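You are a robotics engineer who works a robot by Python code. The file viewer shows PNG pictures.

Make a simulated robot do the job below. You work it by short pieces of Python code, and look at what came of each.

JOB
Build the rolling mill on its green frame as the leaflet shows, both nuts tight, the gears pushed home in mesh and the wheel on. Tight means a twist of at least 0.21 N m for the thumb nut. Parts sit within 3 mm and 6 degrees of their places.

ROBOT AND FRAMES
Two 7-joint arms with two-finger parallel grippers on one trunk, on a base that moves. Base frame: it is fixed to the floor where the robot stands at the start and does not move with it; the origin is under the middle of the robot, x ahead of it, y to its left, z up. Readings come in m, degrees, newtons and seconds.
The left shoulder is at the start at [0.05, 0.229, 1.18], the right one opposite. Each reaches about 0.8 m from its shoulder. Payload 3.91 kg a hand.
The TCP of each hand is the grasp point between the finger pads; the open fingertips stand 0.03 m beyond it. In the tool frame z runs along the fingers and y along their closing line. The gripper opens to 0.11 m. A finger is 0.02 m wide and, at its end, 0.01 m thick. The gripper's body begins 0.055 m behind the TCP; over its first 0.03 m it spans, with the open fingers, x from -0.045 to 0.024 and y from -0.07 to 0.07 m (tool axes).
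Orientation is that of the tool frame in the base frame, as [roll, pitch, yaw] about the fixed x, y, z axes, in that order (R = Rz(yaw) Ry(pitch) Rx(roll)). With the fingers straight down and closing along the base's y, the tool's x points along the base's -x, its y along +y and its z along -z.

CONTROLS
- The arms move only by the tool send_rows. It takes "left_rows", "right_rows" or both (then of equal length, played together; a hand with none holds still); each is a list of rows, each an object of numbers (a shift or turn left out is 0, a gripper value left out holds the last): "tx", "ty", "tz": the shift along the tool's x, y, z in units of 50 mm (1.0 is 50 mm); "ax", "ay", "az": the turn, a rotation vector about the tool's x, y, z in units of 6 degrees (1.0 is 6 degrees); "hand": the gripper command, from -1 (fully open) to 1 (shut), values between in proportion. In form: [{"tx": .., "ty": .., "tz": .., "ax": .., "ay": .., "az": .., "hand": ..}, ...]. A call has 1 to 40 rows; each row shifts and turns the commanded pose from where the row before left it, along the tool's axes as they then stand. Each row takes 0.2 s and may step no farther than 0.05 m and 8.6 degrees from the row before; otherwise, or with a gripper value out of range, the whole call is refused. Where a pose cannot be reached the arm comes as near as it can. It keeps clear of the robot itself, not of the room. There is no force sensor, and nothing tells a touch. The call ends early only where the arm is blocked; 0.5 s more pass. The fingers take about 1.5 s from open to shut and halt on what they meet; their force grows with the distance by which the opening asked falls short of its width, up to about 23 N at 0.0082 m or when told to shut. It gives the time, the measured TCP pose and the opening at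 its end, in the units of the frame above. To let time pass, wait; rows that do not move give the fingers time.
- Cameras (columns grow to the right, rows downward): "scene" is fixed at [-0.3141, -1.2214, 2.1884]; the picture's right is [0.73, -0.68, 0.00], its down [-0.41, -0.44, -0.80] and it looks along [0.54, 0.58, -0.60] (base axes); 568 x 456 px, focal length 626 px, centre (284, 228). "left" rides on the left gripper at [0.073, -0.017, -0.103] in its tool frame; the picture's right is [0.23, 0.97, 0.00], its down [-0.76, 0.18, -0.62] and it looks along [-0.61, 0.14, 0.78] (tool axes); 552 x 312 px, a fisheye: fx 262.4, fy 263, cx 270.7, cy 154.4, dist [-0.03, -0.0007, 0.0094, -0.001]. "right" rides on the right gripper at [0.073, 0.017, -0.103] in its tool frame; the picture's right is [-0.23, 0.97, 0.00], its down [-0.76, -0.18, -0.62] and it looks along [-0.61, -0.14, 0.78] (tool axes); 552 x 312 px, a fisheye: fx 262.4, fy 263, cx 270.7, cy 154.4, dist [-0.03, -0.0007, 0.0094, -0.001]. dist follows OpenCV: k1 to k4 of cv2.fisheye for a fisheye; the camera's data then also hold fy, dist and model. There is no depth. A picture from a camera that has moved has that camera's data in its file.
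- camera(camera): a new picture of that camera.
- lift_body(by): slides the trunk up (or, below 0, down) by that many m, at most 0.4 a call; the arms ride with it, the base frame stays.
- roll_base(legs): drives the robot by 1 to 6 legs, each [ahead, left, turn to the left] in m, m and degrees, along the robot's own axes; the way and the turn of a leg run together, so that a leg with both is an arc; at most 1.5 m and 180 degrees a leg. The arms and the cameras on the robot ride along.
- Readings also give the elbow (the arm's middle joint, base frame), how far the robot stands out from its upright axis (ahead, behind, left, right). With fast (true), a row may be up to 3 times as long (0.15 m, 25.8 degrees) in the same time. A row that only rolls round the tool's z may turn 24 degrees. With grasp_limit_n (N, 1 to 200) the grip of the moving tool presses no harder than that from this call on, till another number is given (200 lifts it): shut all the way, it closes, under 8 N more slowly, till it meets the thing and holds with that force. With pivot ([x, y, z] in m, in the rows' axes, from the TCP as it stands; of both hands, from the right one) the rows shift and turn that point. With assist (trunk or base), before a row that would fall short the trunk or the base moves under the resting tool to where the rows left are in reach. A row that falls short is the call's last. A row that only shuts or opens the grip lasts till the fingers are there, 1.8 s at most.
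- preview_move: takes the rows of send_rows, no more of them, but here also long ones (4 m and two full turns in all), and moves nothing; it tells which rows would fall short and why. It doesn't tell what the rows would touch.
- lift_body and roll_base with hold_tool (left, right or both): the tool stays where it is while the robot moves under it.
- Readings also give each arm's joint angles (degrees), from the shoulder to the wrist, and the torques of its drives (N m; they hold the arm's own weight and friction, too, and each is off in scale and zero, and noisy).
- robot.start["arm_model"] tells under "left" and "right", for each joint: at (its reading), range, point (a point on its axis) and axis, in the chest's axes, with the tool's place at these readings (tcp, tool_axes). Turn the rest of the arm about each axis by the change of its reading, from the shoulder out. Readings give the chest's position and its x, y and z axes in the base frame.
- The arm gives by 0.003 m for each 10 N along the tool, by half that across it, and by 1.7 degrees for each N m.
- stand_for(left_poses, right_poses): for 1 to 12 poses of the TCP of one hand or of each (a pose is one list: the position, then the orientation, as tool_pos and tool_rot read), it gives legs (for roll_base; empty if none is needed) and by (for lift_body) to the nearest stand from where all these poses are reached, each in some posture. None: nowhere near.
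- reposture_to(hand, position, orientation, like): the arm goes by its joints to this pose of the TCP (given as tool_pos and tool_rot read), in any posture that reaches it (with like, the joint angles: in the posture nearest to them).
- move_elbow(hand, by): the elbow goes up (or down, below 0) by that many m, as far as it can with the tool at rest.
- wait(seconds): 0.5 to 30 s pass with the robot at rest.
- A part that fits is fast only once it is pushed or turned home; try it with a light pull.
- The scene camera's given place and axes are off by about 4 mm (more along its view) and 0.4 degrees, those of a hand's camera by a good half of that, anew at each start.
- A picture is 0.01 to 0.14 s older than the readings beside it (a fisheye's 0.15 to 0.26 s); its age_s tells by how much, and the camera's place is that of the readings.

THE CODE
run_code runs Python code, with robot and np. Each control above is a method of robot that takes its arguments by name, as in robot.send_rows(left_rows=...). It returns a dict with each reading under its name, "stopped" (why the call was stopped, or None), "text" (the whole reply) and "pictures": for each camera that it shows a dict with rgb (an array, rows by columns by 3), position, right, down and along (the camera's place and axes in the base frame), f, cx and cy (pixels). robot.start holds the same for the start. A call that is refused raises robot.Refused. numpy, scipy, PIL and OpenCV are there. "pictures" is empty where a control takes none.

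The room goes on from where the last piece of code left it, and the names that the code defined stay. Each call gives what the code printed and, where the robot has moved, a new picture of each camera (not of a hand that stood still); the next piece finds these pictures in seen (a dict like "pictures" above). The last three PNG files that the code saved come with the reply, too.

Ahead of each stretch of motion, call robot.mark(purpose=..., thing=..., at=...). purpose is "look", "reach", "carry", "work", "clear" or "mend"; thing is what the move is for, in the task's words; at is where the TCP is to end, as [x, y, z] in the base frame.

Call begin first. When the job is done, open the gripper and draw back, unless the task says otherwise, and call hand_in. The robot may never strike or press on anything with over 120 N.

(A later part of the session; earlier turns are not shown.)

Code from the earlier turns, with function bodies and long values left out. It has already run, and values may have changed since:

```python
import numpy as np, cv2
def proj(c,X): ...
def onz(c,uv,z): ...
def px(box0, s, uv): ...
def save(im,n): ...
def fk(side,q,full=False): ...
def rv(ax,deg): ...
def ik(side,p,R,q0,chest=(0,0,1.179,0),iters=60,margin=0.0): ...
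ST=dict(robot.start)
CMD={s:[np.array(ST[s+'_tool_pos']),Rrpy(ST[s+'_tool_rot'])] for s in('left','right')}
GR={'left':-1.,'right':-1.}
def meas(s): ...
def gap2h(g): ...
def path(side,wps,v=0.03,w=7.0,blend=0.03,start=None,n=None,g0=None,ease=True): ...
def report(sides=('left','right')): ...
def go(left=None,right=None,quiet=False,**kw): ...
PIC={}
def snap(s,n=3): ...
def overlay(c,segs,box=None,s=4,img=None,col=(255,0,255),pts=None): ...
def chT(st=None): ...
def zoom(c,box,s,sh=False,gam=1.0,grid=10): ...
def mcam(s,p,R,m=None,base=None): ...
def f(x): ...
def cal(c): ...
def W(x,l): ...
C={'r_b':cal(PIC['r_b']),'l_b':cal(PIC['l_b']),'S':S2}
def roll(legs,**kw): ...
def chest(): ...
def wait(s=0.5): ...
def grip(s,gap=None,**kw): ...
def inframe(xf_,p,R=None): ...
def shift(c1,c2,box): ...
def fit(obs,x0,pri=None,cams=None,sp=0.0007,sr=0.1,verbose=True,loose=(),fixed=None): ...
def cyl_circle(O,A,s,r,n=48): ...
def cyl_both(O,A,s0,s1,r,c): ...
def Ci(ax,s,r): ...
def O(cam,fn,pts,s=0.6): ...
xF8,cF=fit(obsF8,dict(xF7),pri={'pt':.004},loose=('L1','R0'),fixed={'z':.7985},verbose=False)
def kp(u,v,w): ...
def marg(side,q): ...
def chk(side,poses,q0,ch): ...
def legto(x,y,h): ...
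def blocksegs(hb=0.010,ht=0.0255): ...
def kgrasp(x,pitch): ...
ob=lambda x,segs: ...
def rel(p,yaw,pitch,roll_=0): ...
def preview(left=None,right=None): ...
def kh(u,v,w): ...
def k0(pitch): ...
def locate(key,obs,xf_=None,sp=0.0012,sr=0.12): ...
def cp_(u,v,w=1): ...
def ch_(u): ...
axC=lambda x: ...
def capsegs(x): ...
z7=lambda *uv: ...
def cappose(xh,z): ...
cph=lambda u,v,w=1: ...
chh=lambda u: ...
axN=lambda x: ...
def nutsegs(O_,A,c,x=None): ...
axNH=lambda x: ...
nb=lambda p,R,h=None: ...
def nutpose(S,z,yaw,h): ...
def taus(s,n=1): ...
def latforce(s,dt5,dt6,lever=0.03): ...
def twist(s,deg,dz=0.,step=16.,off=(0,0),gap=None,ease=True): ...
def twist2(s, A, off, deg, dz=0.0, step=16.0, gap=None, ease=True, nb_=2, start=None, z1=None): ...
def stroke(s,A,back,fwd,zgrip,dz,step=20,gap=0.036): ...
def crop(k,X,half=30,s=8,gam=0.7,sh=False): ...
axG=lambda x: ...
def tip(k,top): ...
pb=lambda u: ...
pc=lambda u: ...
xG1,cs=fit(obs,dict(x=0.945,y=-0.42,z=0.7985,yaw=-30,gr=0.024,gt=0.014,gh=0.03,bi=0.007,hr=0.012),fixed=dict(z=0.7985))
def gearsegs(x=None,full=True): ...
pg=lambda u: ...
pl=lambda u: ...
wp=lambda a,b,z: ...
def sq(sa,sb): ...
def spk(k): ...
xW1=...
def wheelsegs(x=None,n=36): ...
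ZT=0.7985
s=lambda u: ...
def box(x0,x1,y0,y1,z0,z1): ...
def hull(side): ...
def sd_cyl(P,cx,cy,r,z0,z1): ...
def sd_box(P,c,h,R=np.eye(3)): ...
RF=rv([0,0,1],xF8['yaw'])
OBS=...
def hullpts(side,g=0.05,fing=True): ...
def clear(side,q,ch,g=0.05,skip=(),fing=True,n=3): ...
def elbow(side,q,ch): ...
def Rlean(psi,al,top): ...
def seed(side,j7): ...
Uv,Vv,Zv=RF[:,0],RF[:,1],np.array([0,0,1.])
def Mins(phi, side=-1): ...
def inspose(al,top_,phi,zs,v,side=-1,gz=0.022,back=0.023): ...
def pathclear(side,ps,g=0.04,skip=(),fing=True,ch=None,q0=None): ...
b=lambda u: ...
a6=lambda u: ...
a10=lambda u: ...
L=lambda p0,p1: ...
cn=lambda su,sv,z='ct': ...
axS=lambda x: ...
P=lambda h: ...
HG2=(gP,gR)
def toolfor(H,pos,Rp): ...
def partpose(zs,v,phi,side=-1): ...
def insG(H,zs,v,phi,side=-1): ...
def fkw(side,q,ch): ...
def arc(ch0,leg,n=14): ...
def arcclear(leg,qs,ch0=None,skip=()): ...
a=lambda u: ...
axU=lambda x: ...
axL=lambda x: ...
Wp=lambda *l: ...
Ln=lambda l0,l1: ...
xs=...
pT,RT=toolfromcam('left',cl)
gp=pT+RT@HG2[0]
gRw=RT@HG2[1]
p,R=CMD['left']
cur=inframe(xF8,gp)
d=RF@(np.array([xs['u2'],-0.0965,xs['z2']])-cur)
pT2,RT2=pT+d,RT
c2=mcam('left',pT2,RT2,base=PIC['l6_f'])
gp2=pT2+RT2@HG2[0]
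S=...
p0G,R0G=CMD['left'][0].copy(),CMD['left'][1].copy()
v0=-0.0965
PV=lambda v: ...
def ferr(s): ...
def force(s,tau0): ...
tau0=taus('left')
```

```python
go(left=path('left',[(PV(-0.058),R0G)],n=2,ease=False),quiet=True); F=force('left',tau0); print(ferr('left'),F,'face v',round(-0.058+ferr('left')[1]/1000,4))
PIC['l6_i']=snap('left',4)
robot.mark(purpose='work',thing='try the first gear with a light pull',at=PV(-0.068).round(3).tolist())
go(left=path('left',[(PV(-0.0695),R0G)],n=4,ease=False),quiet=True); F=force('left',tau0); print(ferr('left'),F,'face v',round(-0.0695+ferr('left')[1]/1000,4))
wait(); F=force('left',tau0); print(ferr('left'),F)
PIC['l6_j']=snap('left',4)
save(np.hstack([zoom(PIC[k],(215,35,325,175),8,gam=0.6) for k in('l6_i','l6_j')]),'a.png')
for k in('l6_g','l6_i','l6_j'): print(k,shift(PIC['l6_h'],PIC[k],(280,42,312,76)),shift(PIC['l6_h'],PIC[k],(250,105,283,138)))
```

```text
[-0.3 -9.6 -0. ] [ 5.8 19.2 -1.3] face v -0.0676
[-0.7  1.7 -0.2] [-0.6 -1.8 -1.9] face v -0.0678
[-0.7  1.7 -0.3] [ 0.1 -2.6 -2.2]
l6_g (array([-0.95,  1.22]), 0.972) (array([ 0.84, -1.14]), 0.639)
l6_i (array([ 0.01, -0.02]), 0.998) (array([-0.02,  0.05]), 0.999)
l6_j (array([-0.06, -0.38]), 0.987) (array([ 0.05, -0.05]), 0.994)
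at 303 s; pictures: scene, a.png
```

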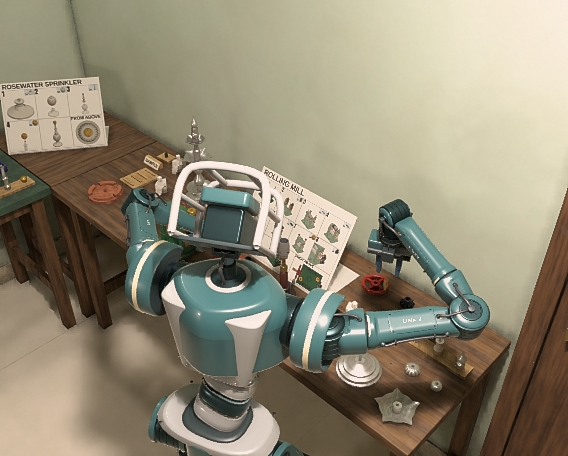

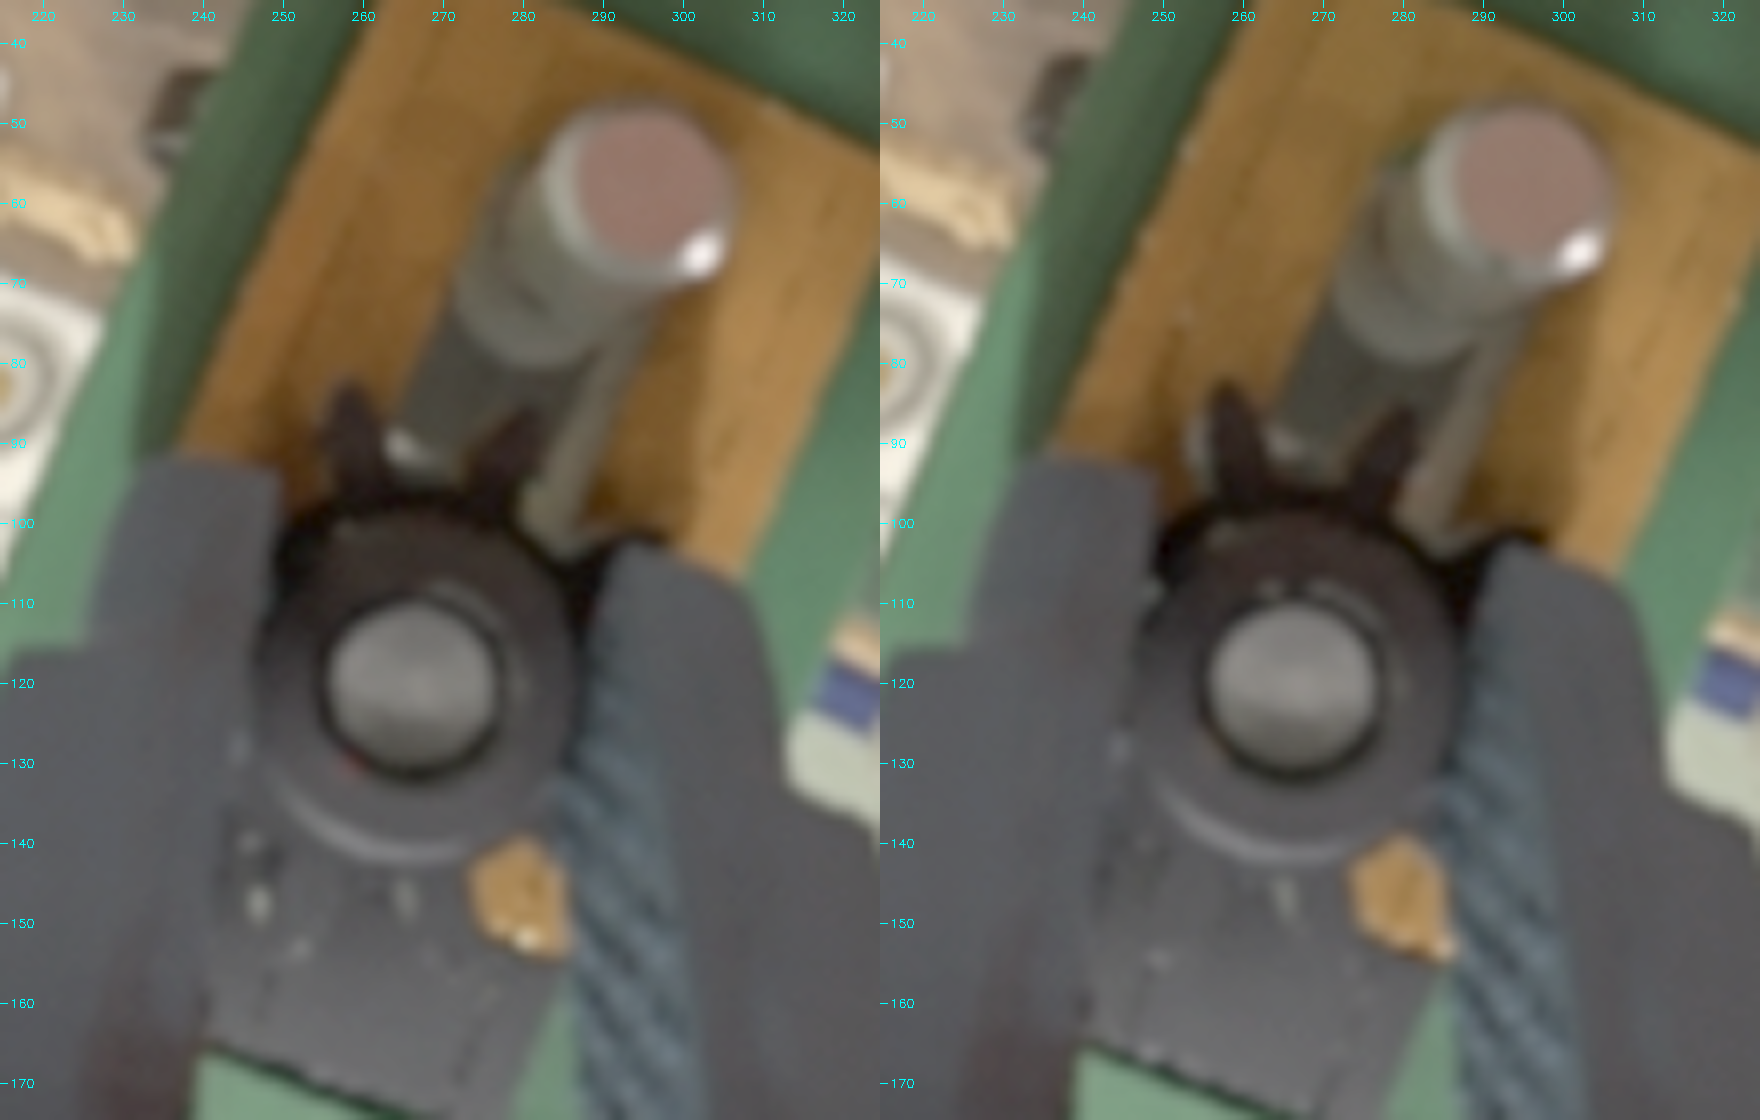

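```python
del OBS['gear2']
OBS['wall']=lambda P:1.10-0.03*(P[:,1]+0.4)-P[:,0]
ch=chest(); G1=np.array([xG1['x'],xG1['y'],ZT])
def gpose(G,psi,al,corner=0.0148,ahead=0.0037):
    a_=np.radians(al); d=np.array([np.cos(np.radians(psi)),np.sin(np.radians(psi)),0])
    h=-0.01*np.cos(a_)+0.03*np.sin(a_)+ahead; z=corner+0.01*np.sin(a_)+0.03*np.cos(a_); return G-h*d+[0,0,z],Rlean(psi,al,1)
for al in(36,42):
    for psi in(-8,-2,4):
        p,R=gpose(G1,psi,al); q,e,er=ik('right',p,R,ST['right_joint angles'],ch,100); print('gear1',al,psi,q.round(0),round(e,4),clear('right',q,ch,0.036,skip=('gear1',)))
W1=np.array([0.9373,-0.3002,ZT]); res=[]
for al in(32,38):
  for chh in[(x_,y_,z_,h_) for x_ in(0.32,) for y_ in(-0.48,-0.55,-0.62) for z_ in(1.18,) for h_ in(-20,-10,0)]:
    p,R=gpose(W1,89,al,0.004,0.006)
    for j7 in(120,-120):
        q,e,er=ik('left',p,R,[80,40,-90,60,-130,80,j7],chh,100)
        if e<2e-3 and er<1: res.append((round(marg('left',q)),al,chh,q.round(0).tolist(),clear('left',q,chh,0.11,skip=('wheel','table'))))
for r in sorted(res,key=lambda r:-r[0])[:8]: print(r)
print()
for chh in[(0.23,0.13,1.18,0),(0.23,0.05,1.18,0),(0.23,0.2,1.18,0)]:
    p,R=inspose(40,1,0,0.061,-0.068,gz=0.02,back=0.028)
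    for j7 in(-140,140):
        q,e,er=ik('right',p,R,[70,30,-85,90,-90,20,j7],chh,150); print('insR',chh,q.round(0),round(e,4),clear('right',q,chh,0.03,fing=False))
    p,R=inspose(38,1,0,0.061,0.069,side=1,gz=0.018,back=0.018)
    for j7 in(-140,140):
        q,e,er=ik('left',p,R,[70,70,-85,90,-30,70,j7],chh,150); print('insW',chh,q.round(0),round(e,4),clear('left',q,chh,0.1,fing=False))
```

```text
gear1 36 -8 [  70.   40.  -92.   81. -141.   66.   87.] 0.0 [(0.031, 'wheel'), (0.032, 'table'), (0.035, 'finials')]
gear1 36 -2 [  69.   43.  -91.   82. -141.   63.   82.] 0.0 [(0.028, 'finials'), (0.032, 'table'), (0.034, 'wheel')]
gear1 36 4 [  68.   45.  -91.   83. -141.   59.   76.] 0.0 [(0.018, 'finials'), (0.032, 'table'), (0.035, 'wheel')]
gear1 42 -8 [  68.   41.  -93.   83. -150.   68.   93.] 0.0 [(0.031, 'figD'), (0.031, 'table'), (0.031, 'wheel')]
gear1 42 -2 [  67.   43.  -92.   85. -151.   63.   88.] 0.0 [(0.028, 'finials'), (0.031, 'table'), (0.033, 'wheel')]
gear1 42 4 [  66.   46.  -91.   87. -151.   58.   83.] 0.0 [(0.018, 'finials'), (0.031, 'figD'), (0.031, 'table')]
(30, 32, (0.32, -0.62, 1.18, 0), [72.0, 14.0, -92.0, 34.0, -124.0, 85.0, 115.0], [(0.035, 'gear1'), (0.056, 'figD'), (0.057, 'leaflet')])
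(27, 38, (0.32, -0.62, 1.18, 0), [72.0, 10.0, -94.0, 29.0, -128.0, 86.0, 117.0], [(0.026, 'gear1'), (0.055, 'figD'), (0.06, 'leaflet')])
(26, 32, (0.32, -0.62, 1.18, -20), [69.0, 54.0, -91.0, 69.0, -121.0, 89.0, 131.0], [(0.035, 'gear1'), (0.056, 'figD'), (0.057, 'leaflet')])
(26, 32, (0.32, -0.62, 1.18, -10), [71.0, 36.0, -91.0, 56.0, -123.0, 89.0, 125.0], [(0.035, 'gear1'), (0.056, 'figD'), (0.057, 'leaflet')])
(25, 32, (0.32, -0.55, 1.18, 0), [72.0, 4.0, -92.0, 27.0, -125.0, 87.0, 118.0], [(0.035, 'gear1'), (0.056, 'figD'), (0.057, 'leaflet')])
(24, 38, (0.32, -0.62, 1.18, -10), [71.0, 32.0, -94.0, 53.0, -127.0, 91.0, 127.0], [(0.026, 'gear1'), (0.055, 'figD'), (0.06, 'leaflet')])
(23, 32, (0.32, -0.55, 1.18, -10), [71.0, 27.0, -91.0, 53.0, -123.0, 92.0, 130.0], [(0.035, 'gear1'), (0.056, 'figD'), (0.057, 'leaflet')])
(23, 38, (0.32, -0.62, 1.18, -20), [69.0, 51.0, -93.0, 68.0, -125.0, 92.0, 133.0], [(0.026, 'gear1'), (0.055, 'figD'), (0.06, 'leaflet')])

insR (0.23, 0.13, 1.18, 0) [ 104.    6. -143.  103. -104.  -14. -165.] 0.0 [(0.039, 'tray'), (0.052, 'star'), (0.057, 'frame')]
insR (0.23, 0.13, 1.18, 0) [ 67.  27. -97. 103. -93.  31. 153.] 0.0 [(0.039, 'tray'), (0.04, 'burner'), (0.052, 'star')]
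insW (0.23, 0.13, 1.18, 0) [  91.   63. -147.   94. -164.  -42. -148.] 0.0571 [(-0.034, 'ring'), (-0.014, 'table'), (0.032, 'frame')]
insW (0.23, 0.13, 1.18, 0) [ 54.  80. -86. 103. -41.  50.  81.] 0.0 [(0.035, 'ring'), (0.051, 'frame'), (0.055, 'table')]
insR (0.23, 0.05, 1.18, 0) [ 102.   -6. -140.   94. -100.  -11. -161.] 0.0 [(0.039, 'tray'), (0.052, 'star'), (0.057, 'frame')]
insR (0.23, 0.05, 1.18, 0) [ 68.  13. -98.  94. -99.  30. 162.] 0.0 [(0.024, 'burner'), (0.039, 'tray'), (0.052, 'star')]
insW (0.23, 0.05, 1.18, 0) [  24.   46.    9.  134.  -77.  115. -172.] 0.2463 [(0.122, 'knob'), (0.138, 'frame'), (0.15, 'table')]
insW (0.23, 0.05, 1.18, 0) [ 54.  83. -86.  91. -35.  62.  70.] 0.0 [(0.035, 'ring'), (0.051, 'frame'), (0.055, 'table')]
insR (0.23, 0.2, 1.18, 0) [ 105.   18. -147.  109. -120.  -15. -158.] 0.0 [(0.039, 'tray'), (0.052, 'star'), (0.057, 'frame')]
insR (0.23, 0.2, 1.18, 0) [ 65.  40. -94. 109. -85.  33. 141.] 0.0 [(0.039, 'tray'), (0.052, 'star'), (0.057, 'frame')]
insW (0.23, 0.2, 1.18, 0) [  95.   59. -147.  107. -164.  -26. -144.] 0.0393 [(-0.007, 'ring'), (0.013, 'table'), (0.028, 'frame')]
insW (0.23, 0.2, 1.18, 0) [ 56.  75. -88. 110. -50.  41.  94.] 0.0 [(0.035, 'ring'), (0.051, 'frame'), (0.055, 'table')]
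at 303 s; pictures: none, as the robot has not moved
```

```python
p,R=CMD['left']; pn=PV(-0.068)
robot.mark(purpose='clear',thing='first gear',at=(pn-Vv*0.04).round(3).tolist())
ps1=[(pn,R,1.0),(pn,R,gap2h(0.036))]
pL,RL=rel((0.40,0.30,1.12),275,-8)
q0=np.array(ST['left_joint angles']); qe,e,er=ik('left',pL,RL,[100,70,-85,120,-100,100,140],chest(),150); print(qe.round(0),e)
mids=[fkw('left',q0+(qe-q0)*f,chest()) for f in(0.35,0.7)]; print([m[0].round(3) for m in mids],pL)
pl_=path('left',[(pn-Vv*0.03+[0,0,0.005],R,0.036),(np.array([0.575,0.12,1.0]),mids[0][1],0.06),(np.array([0.545,0.08,1.08]),mids[1][1],0.09),(pL,RL,0.11)],v=0.035,w=8.3,blend=0.02,start=(pn,R),g0=gap2h(0.036))
pathclear('left',pl_,0.06,fing=False)
pG1,RG1=gpose(G1,-2,38); hov=pG1+[-0.012,0,0.05]
pr=path('right',[(hov+[-0.05,-0.005,0.08],RG1,0.037),(hov,RG1,0.037)],v=0.025,w=5,blend=0.04)
pathclear('right',pr,0.037,skip=('gear1',))
r=preview(left=ps1+pl_,right=[(CMD['right'][0],CMD['right'][1],GR['right'])]*8+pr)
if 'every row' in r['text']:
    go(left=ps1+pl_[:4],quiet=True)
    robot.mark(purpose='reach',thing='second gear',at=pG1.round(3).tolist())
    go(left=pl_[4:],right=pr); wait()
    PIC['r7_a']=snap('right',5); C['r7_a']=c=cal(PIC['r7_a']); PIC['l7_a']=snap('left',4)
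    save(overlay(c,ob(xG1,gearsegs(full=False))+ob(xW1,wheelsegs()),None,3),'a.png')
    save(crop('r7_a',G1+[0,0,0.02],42,12,0.55),'b.png')
```

```text
[104.  61. -82. 111. -81. 113. 146.] 1.5019579922436146e-06
[array([0.584, 0.154, 0.965]), array([0.562, 0.095, 1.042])] [0.52255786 0.04831628 1.12      ]
left 27 rows; end q [103.  61. -81. 111. -81. 113. 146.] err 0.0 margin 0 [((0.044, 0), 'star'), ((0.051, 0), 'tray'), ((0.078, 0), 'table'), ((0.089, 0), 'frame'), ((0.089, 0), 'knob')]
right 14 rows; end q [  74.   46.  -92.   91. -141.   68.   84.] err 0.0 margin 14 [((0.032, 13), 'finials'), ((0.043, 13), 'wheel'), ((0.051, 12), 'figD'), ((0.082, 13), 'table'), ((0.096, 11), 'rod')]
every row is in reach
left t 309.6 pos [0.5208 0.049  1.1191] err mm [-1.8  0.7 -0.9] rot err [ 0.18 -0.13  0.26] gap 0.1099 
   q [119.3, 60.7, -101.5, 111.5, -76.4, 104.7, 145.0] tau [13.45, -1.97, 8.32, -1.98, 0.08, 0.34, 0.03]
right t 309.6 pos [ 0.9255 -0.421   0.8928] err mm [-2.  -0.6 -0.3] rot err [ 0.08 -0.1   0.06] gap 0.0379 
   q [73.1, 46.6, -91.1, 91.8, -141.1, 68.6, 83.6] tau [14.22, 1.78, 6.31, 1.04, -0.53, -0.1, -0.03]
   chest [0.2704, -0.3835, 1.181] base [0.2726, -0.3835, 22.9]
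at 310 s; pictures: scene, right, left, a.png, b.png
```

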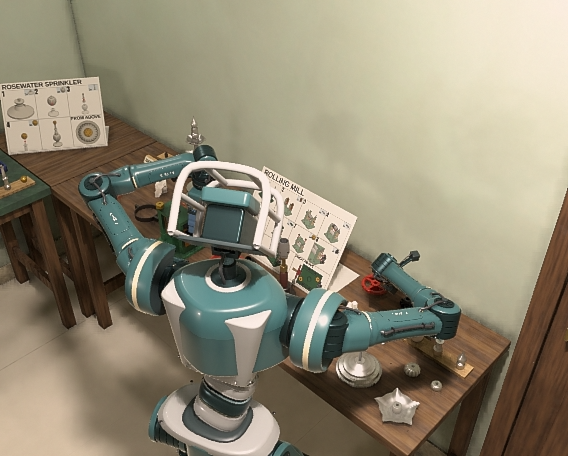

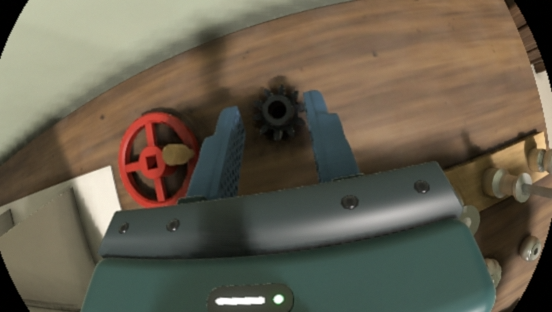

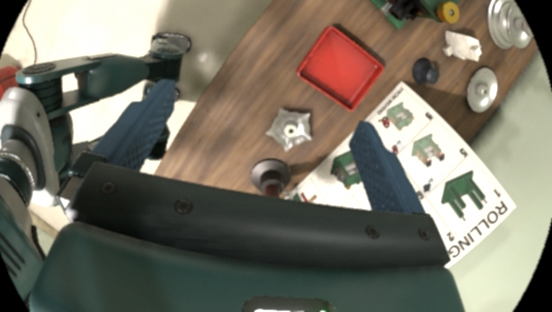

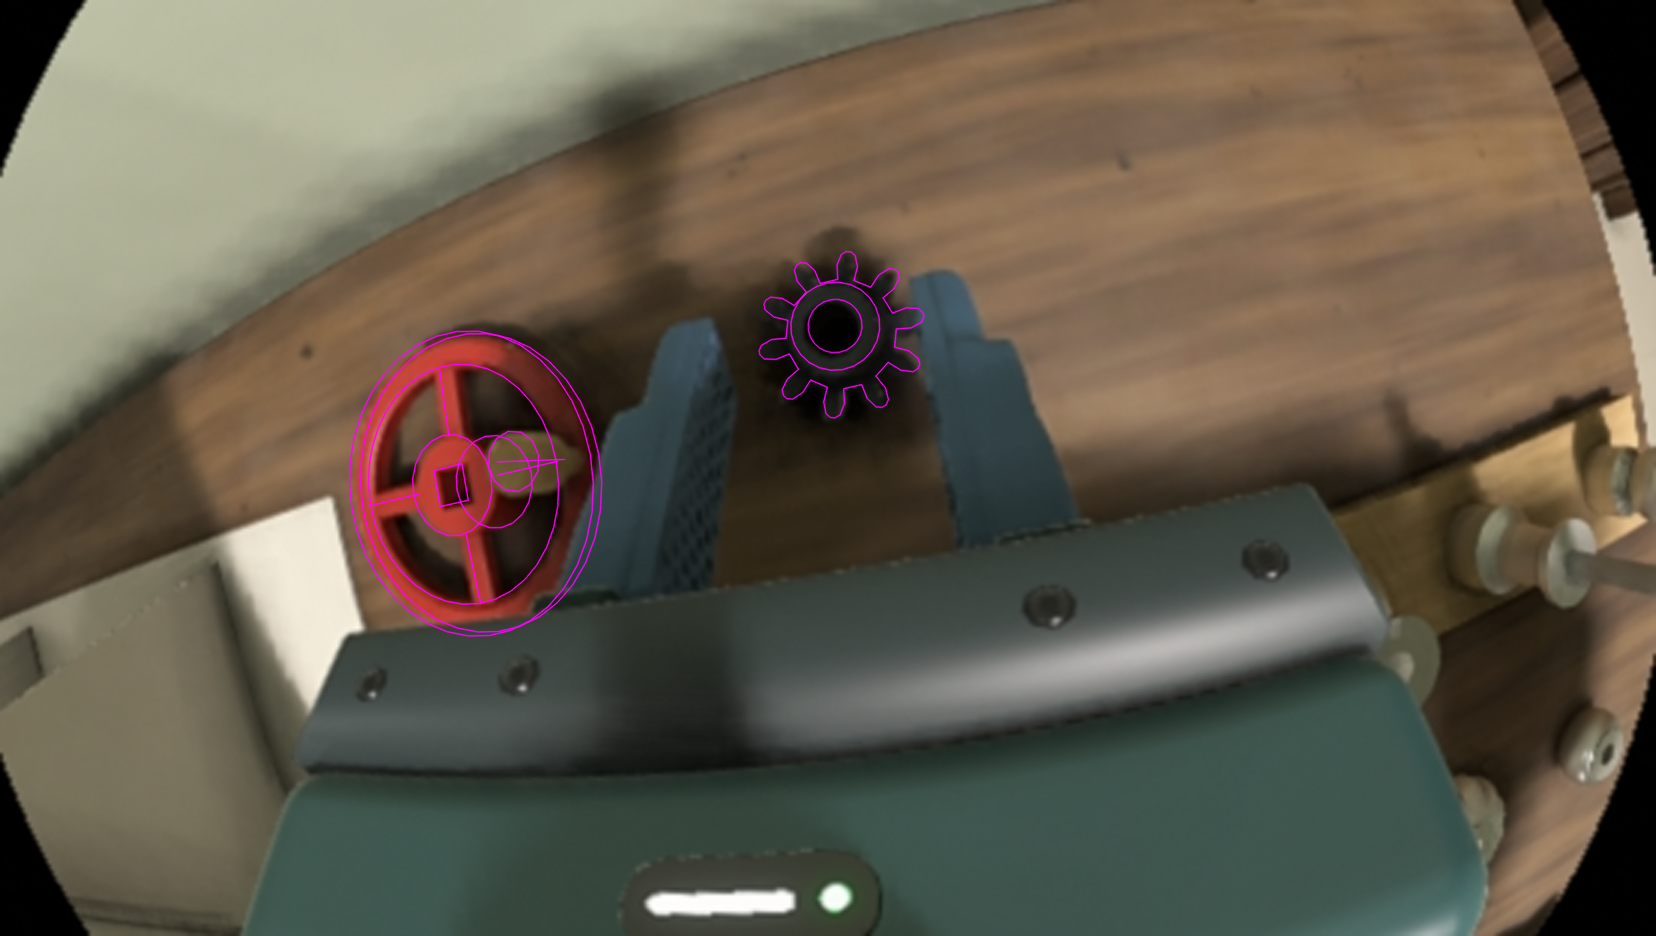

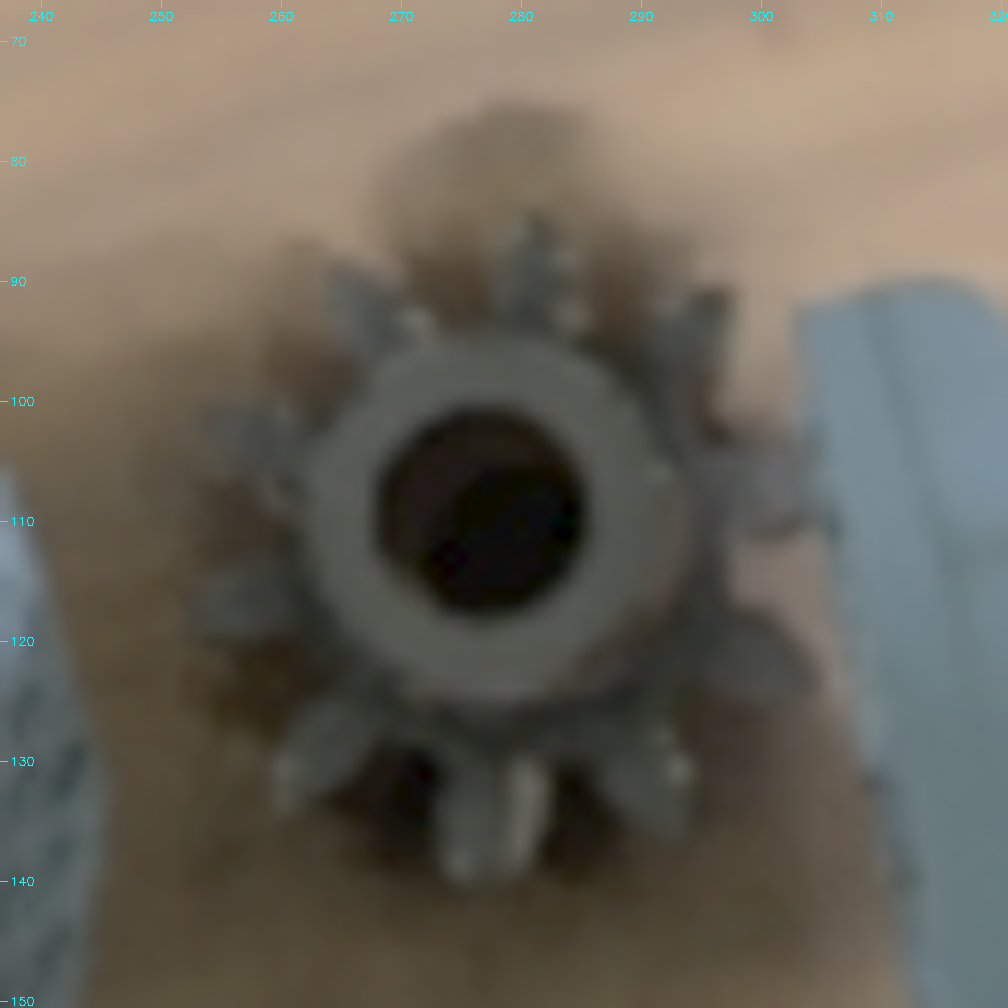

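```python
X=onz(c,px((237,67),12,(483,513)),ZT+0.0267); print(X); G1=np.array([X[0],X[1],ZT]); corr=CMD['right'][0]-c['T'][0]; print(corr)
pG1,RG1=gpose(G1,-2,38)
ps=path('right',[(pG1+corr*0.7+[-0.002,0,0.018],RG1),(pG1+corr*0.7,RG1)],v=0.018,blend=0.01); pathclear('right',ps,0.037,skip=('gear1',))
go(right=ps); grip('right')
PIC['r7_b']=snap('right',5)
save(zoom(PIC['r7_b'],(215,75,325,175),10,gam=0.55),'b.png')
save(zoom(PIC['l7_a'],(360,0,480,60),10,gam=0.6),'a.png')
```

```text
[ 0.95309692 -0.41997662  0.8252    ]
[ 1.72000939e-03 -6.12357449e-05  4.54501347e-04]
right 5 rows; end q [  69.   42.  -93.   83. -144.   62.   84.] err 0.0 margin 20 [((0.028, 1), 'finials'), ((0.032, 2), 'wheel'), ((0.032, 4), 'table'), ((0.04, 2), 'figD'), ((0.085, 4), 'rod')]
right t 311.5 pos [ 0.9378 -0.4201  0.8433] err mm [-2.2 -0.6 -0.1] rot err [ 0.08 -0.1   0.06] gap 0.0379 
   q [69.1, 42.6, -93.2, 83.1, -144.1, 61.8, 84.9] tau [14.23, 2.11, 5.8, 1.37, -0.63, 0.05, 0.09]
   chest [0.2705, -0.3835, 1.182] base [0.2726, -0.3835, 22.9]
right t 312.2 pos [ 0.9378 -0.4201  0.8435] err mm [-2.2 -0.6  0.1] rot err [ 0.15 -0.11  0.02] gap 0.0233 
   q [69.1, 42.7, -93.2, 83.2, -144.1, 61.8, 85.0] tau [14.39, 2.79, 5.74, 1.05, -0.45, -0.2, 0.04]
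   chest [0.2705, -0.3836, 1.182] base [0.2726, -0.3835, 22.9]
at 312 s; pictures: scene, right, b.png, a.png
```

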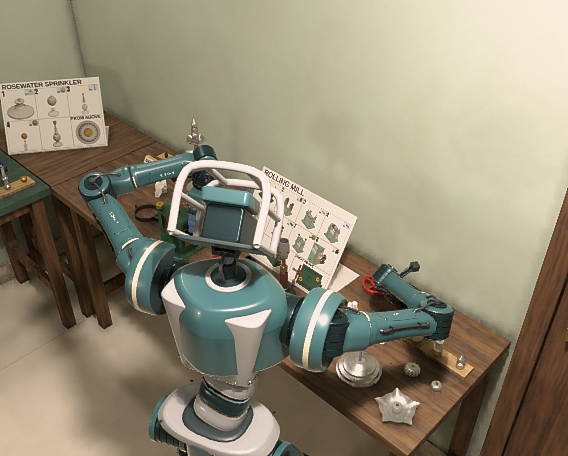

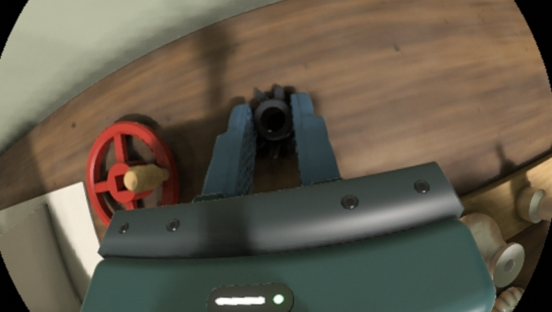

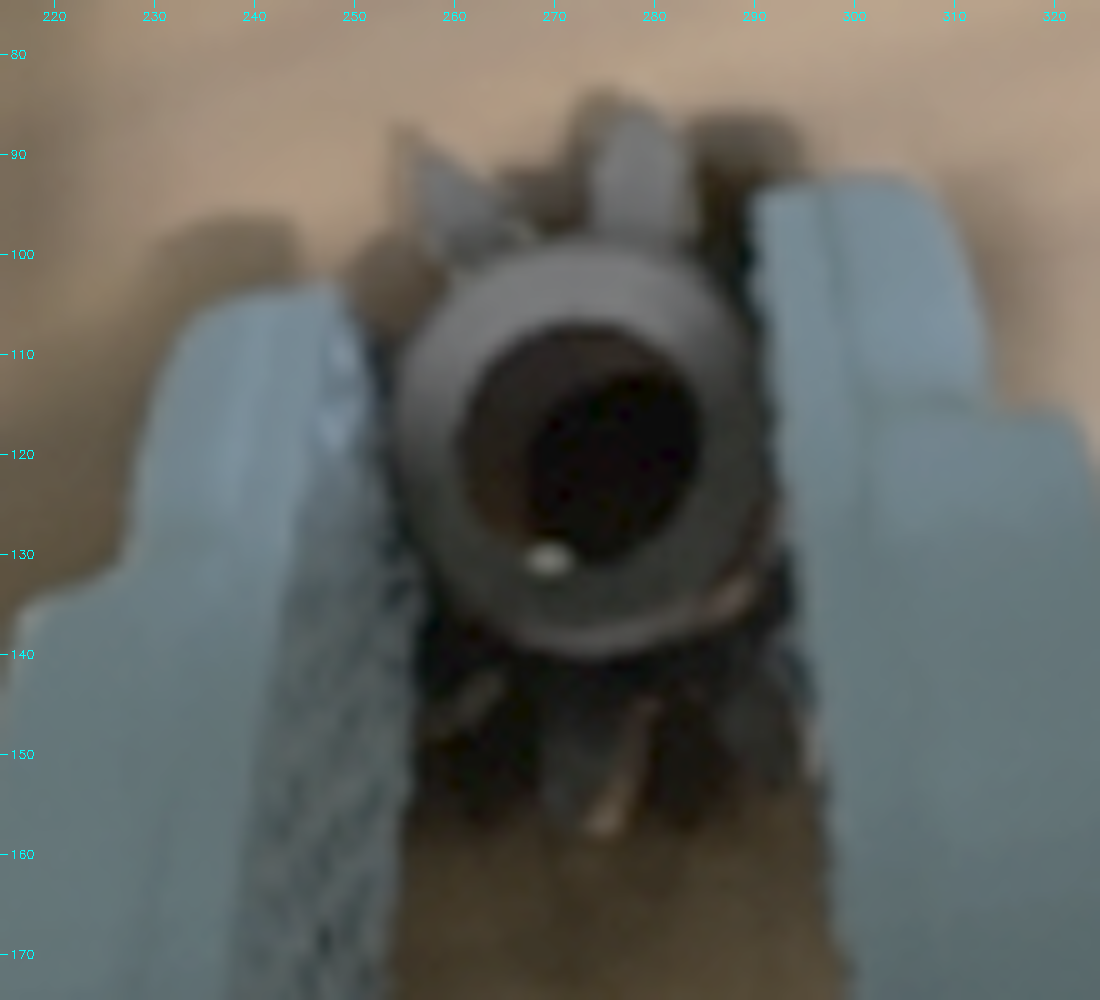

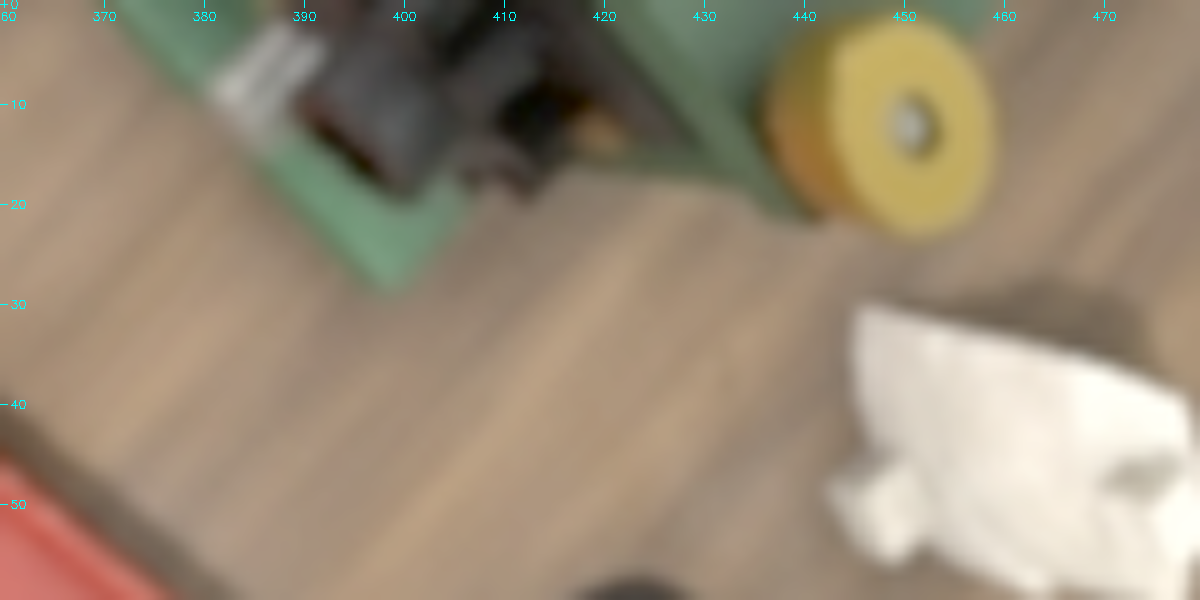

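```python
c=C['r7_b']=cal(PIC['r7_b']); a=lambda u:px((215,75),10,u); k='r7_b'
obs=[(k,tip(i,1),a(u)) for i,u in[(0,(640,103)),(-1,(420,150)),(5,(575,830))]]
obs+=O(k,Ci(axG,'gh','bi'),[a(u) for u in[(460,445),(582,322),(702,440),(600,563)]],0.3)+O(k,Ci(axG,0.,'bi'),[a(u) for u in[(528,470),(560,405),(640,372)]],0.5)
x,cs=fit(obs,dict(xG1),fixed=dict(z=ZT,gt=xG1['gt'],gh=xG1['gh'],hr=0.0116),sp=0.00001,sr=0.001)
p,R=c['T']; HG1=(R.T@(W(x,[0,0,0])-p),R.T@rv([0,0,1],x['yaw'])); print(HG1[0])
cd=cal(PIC['l6_d']); ch=chest()
for u in[(321,38),(364,12)]: X=onz(cd,u,0.03); print('toe rel',(rv([0,0,1],-ch[3])@(X-np.array(ch[:3])))[:2].round(2))
print('back leg',onz(C['S'],px((380,300),8,(540,1236)),0.1),onz(C['S'],px((380,300),8,(880,575)),0.72),onz(C['S'],px((380,300),8,(650,820)),0.55))
RW=(0.305,-0.56,1.18,-10)
pR,RR=rel((0.36,-0.24,1.13),205,-5)
ps=path('right',[(pG1+[-0.01,0,0.06],RG1),(pG1+[-0.10,-0.02,0.20],Rlean(10,25,1)),(pR,RR)],v=0.035,w=8,blend=0.04)
q=pathclear('right',ps,0.023,skip=('gear1',)); preview(right=ps)
leg=legto(RW[0],RW[1],RW[3]); arcclear(leg,{'right':q,'left':ST['left_joint angles']},skip=('gear1',))
p,R=gpose(W1,89,36,0.004,0.006); qq,e,er=ik('left',p,R,[71,30,-91,53,-123,92,130],RW,100); print(qq.round(0),e,clear('left',qq,RW,0.11,skip=('wheel','table','gear1')))
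```

```text
x 0.9531±0.0001, y -0.4194±0.0001, yaw -17.4616±0.5671, gr 0.0232±0.0003, bi 0.0071±0.0001
res rms 0.91 big []
   [('r7_b', [-0.0, 0.0, 0.0], [-0.0, 0.0, 0.0])]
[-0.01705386 -0.00020022  0.04495344]
toe rel [0.1  0.15]
toe rel [ 0.08 -0.09]
back leg [ 1.05437474 -0.64258837  0.1       ] [ 0.9706599  -0.73711916  0.72      ] [ 0.94513437 -0.68758403  0.55      ]
right 14 rows; end q [101.  62. -74. 123. -74. 105.  39.] err 0.0 margin 10 [((0.029, 0), 'finials'), ((0.039, 0), 'figD'), ((0.039, 0), 'wheel'), ((0.043, 0), 'table'), ((0.087, 0), 'rod')]
every row is in reach
leg [0.0145, -0.1817, -33.01] min gap to table edge 0.189
   right [((0.112, 1), 'rod'), ((0.236, 0), 'figD'), ((0.24, 1), 'finials'), ((0.274, 0), 'leaflet')]
   left [((0.073, 6), 'burner'), ((0.139, 11), 'leaflet'), ((0.191, 13), 'rod'), ((0.208, 13), 'figD')]
[  72.   23.  -93.   44. -125.   91.  126.] 1.3312596020998684e-06 [(0.055, 'figD'), (0.059, 'leaflet'), (0.084, 'wall')]
at 312 s; pictures: scene
```

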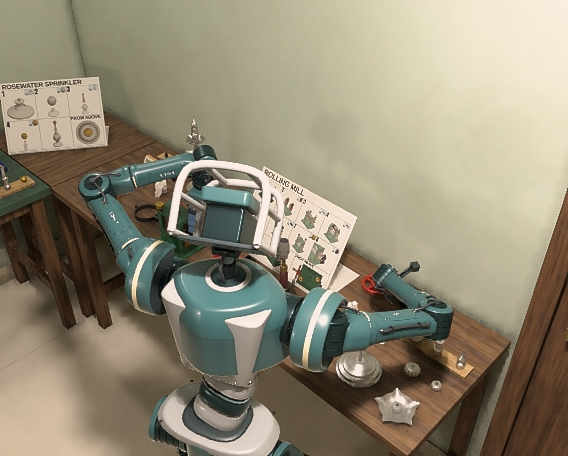

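```python
pR,RR=rel((0.37,-0.22,1.13),140,-5)
ps=path('right',[(pG1+[-0.01,0,0.06],RG1),(pG1+[-0.10,-0.01,0.20],Rlean(-5,25,1)),(pR,RR)],v=0.035,w=8,blend=0.04)
q=pathclear('right',ps,0.023,skip=('gear1',)); r=preview(right=ps)
robot.mark(purpose='carry',thing='second gear',at=insG(HG1,0.061,-0.068,0)[0].round(3).tolist())
go(right=ps); del OBS['gear1']
pW,RWh=gpose(W1,89,36,0.004,0.006)
robot.mark(purpose='reach',thing='wheel',at=pW.round(3).tolist())
roll([legto(RW[0],RW[1],RW[3])]); report()
PIC['l7_b']=snap('left',4); PIC['r7_c']=snap('right',3)
hov=pW+[0,-0.012,0.065]
ps=path('left',[(hov+[-0.06,-0.02,0.10],Rlean(89,25,1)),(hov,RWh)],v=0.03,w=6,blend=0.05)
pathclear('left',ps,0.11); preview(left=ps)
```

```text
right 14 rows; end q [ 97.  54. -70. 121. -78. 111. 109.] err 0.0 margin 4 [((0.029, 0), 'finials'), ((0.039, 0), 'figD'), ((0.039, 0), 'wheel'), ((0.043, 0), 'table'), ((0.087, 0), 'rod')]
every row is in reach
right t 315.6 pos [ 0.6971 -0.4427  1.1291] err mm [ 0.  -1.2 -0.9] rot err [ 0.13 -0.25 -0.09] gap 0.0235 
   q [107.4, 55.6, -82.2, 121.1, -74.7, 104.9, 107.5] tau [10.71, -2.35, 5.93, -3.23, -0.29, -0.02, -0.01]
   chest [0.2707, -0.3835, 1.182] base [0.2726, -0.3835, 22.9]
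stopped stopped in leg 1: the robot was blocked (the scanner: something stands in the base's way); the commanded pose is now the measured one chest [0.3067, -0.543, 1.1825] [ 0.01  0.01 -6.91]
left t 321.9 pos [ 0.7394 -0.2942  1.1197] err mm [-0.2 -0.   0.8] rot err [-0.09  0.05  0.1 ] gap 0.1099 
   q [119.1, 60.6, -101.6, 111.4, -76.5, 104.5, 144.8] tau [13.99, -1.7, 8.19, -1.57, -0.08, 0.33, 0.08]
right t 321.9 pos [ 0.6449 -0.8079  1.1295] err mm [-1.  -0.9  0.1] rot err [ 0.01 -0.    0.03] gap 0.0235 
   q [107.4, 55.4, -82.2, 120.8, -74.5, 105.2, 107.4] tau [10.7, -2.01, 5.75, -2.31, -0.14, 0.1, 0.02]
   chest [0.3067, -0.543, 1.1825] base [0.3047, -0.5407, -7.0]
left 13 rows; end q [  87.   15. -119.   45. -100.   90.  129.] err 0.0 margin 11 [((0.051, 9), 'figD'), ((0.054, 11), 'wheel'), ((0.067, 9), 'leaflet'), ((0.085, 12), 'wall'), ((0.086, 12), 'table')]
every row is in reach
at 322 s; pictures: scene, right, left
```

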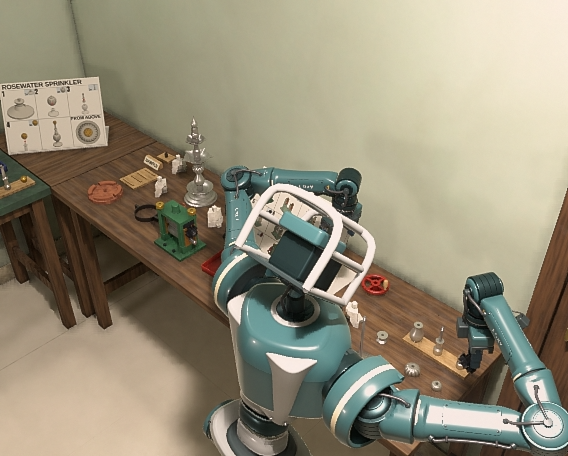

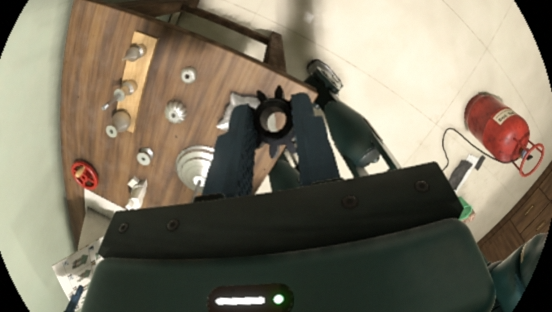

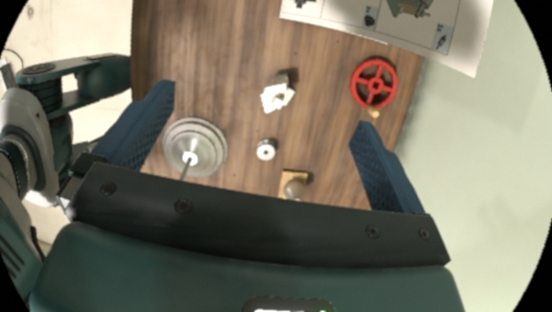

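```python
full=ps+path('left',[(pW,RWh)],start=(hov,RWh),v=0.02)
pathclear('left',full,0.11,skip=('wheel',)); r=preview(left=full)
if 'every row' in r['text']:
    go(left=ps); wait(); print(ST['left_elbow'],clear('left',ST['left_joint angles'],chest(),0.11,n=4))
    PIC['l7_c']=snap('left',6); C['l7_c']=c=cal(PIC['l7_c'])
    save(overlay(c,ob(xW1,wheelsegs()),None,3),'a.png')
    save(crop('l7_c',W1+[0,0,0.02],72,10,0.7),'b.png')
    print(proj(c,(W1+[0,0,0.02])[None]).round().astype(int)-72)
```

```text
left 19 rows; end q [  79.   11. -120.   34. -101.   83.  127.] err 0.0 margin 11 [((0.021, 18), 'table'), ((0.051, 9), 'figD'), ((0.059, 18), 'leaflet'), ((0.084, 18), 'wall'), ((0.087, 18), 'finials')]
every row is in reach
left t 325.0 pos [ 0.9367 -0.327   0.8985] err mm [-0.3  0.7  0.9] rot err [-0.   -0.08  0.24] gap 0.1099 
   q [86.7, 15.0, -116.8, 45.1, -101.4, 90.3, 129.2] tau [24.09, 1.12, 4.79, -1.44, -0.78, 0.68, 0.11]
   chest [0.3066, -0.5429, 1.1825] base [0.3047, -0.5407, -7.0]
[0.6908, -0.2935, 1.1547] [(0.054, 'wheel'), (0.059, 'figD'), (0.072, 'leaflet'), (0.085, 'wall')]
[[190  35]]
at 325 s; pictures: scene, left, a.png, b.png
```

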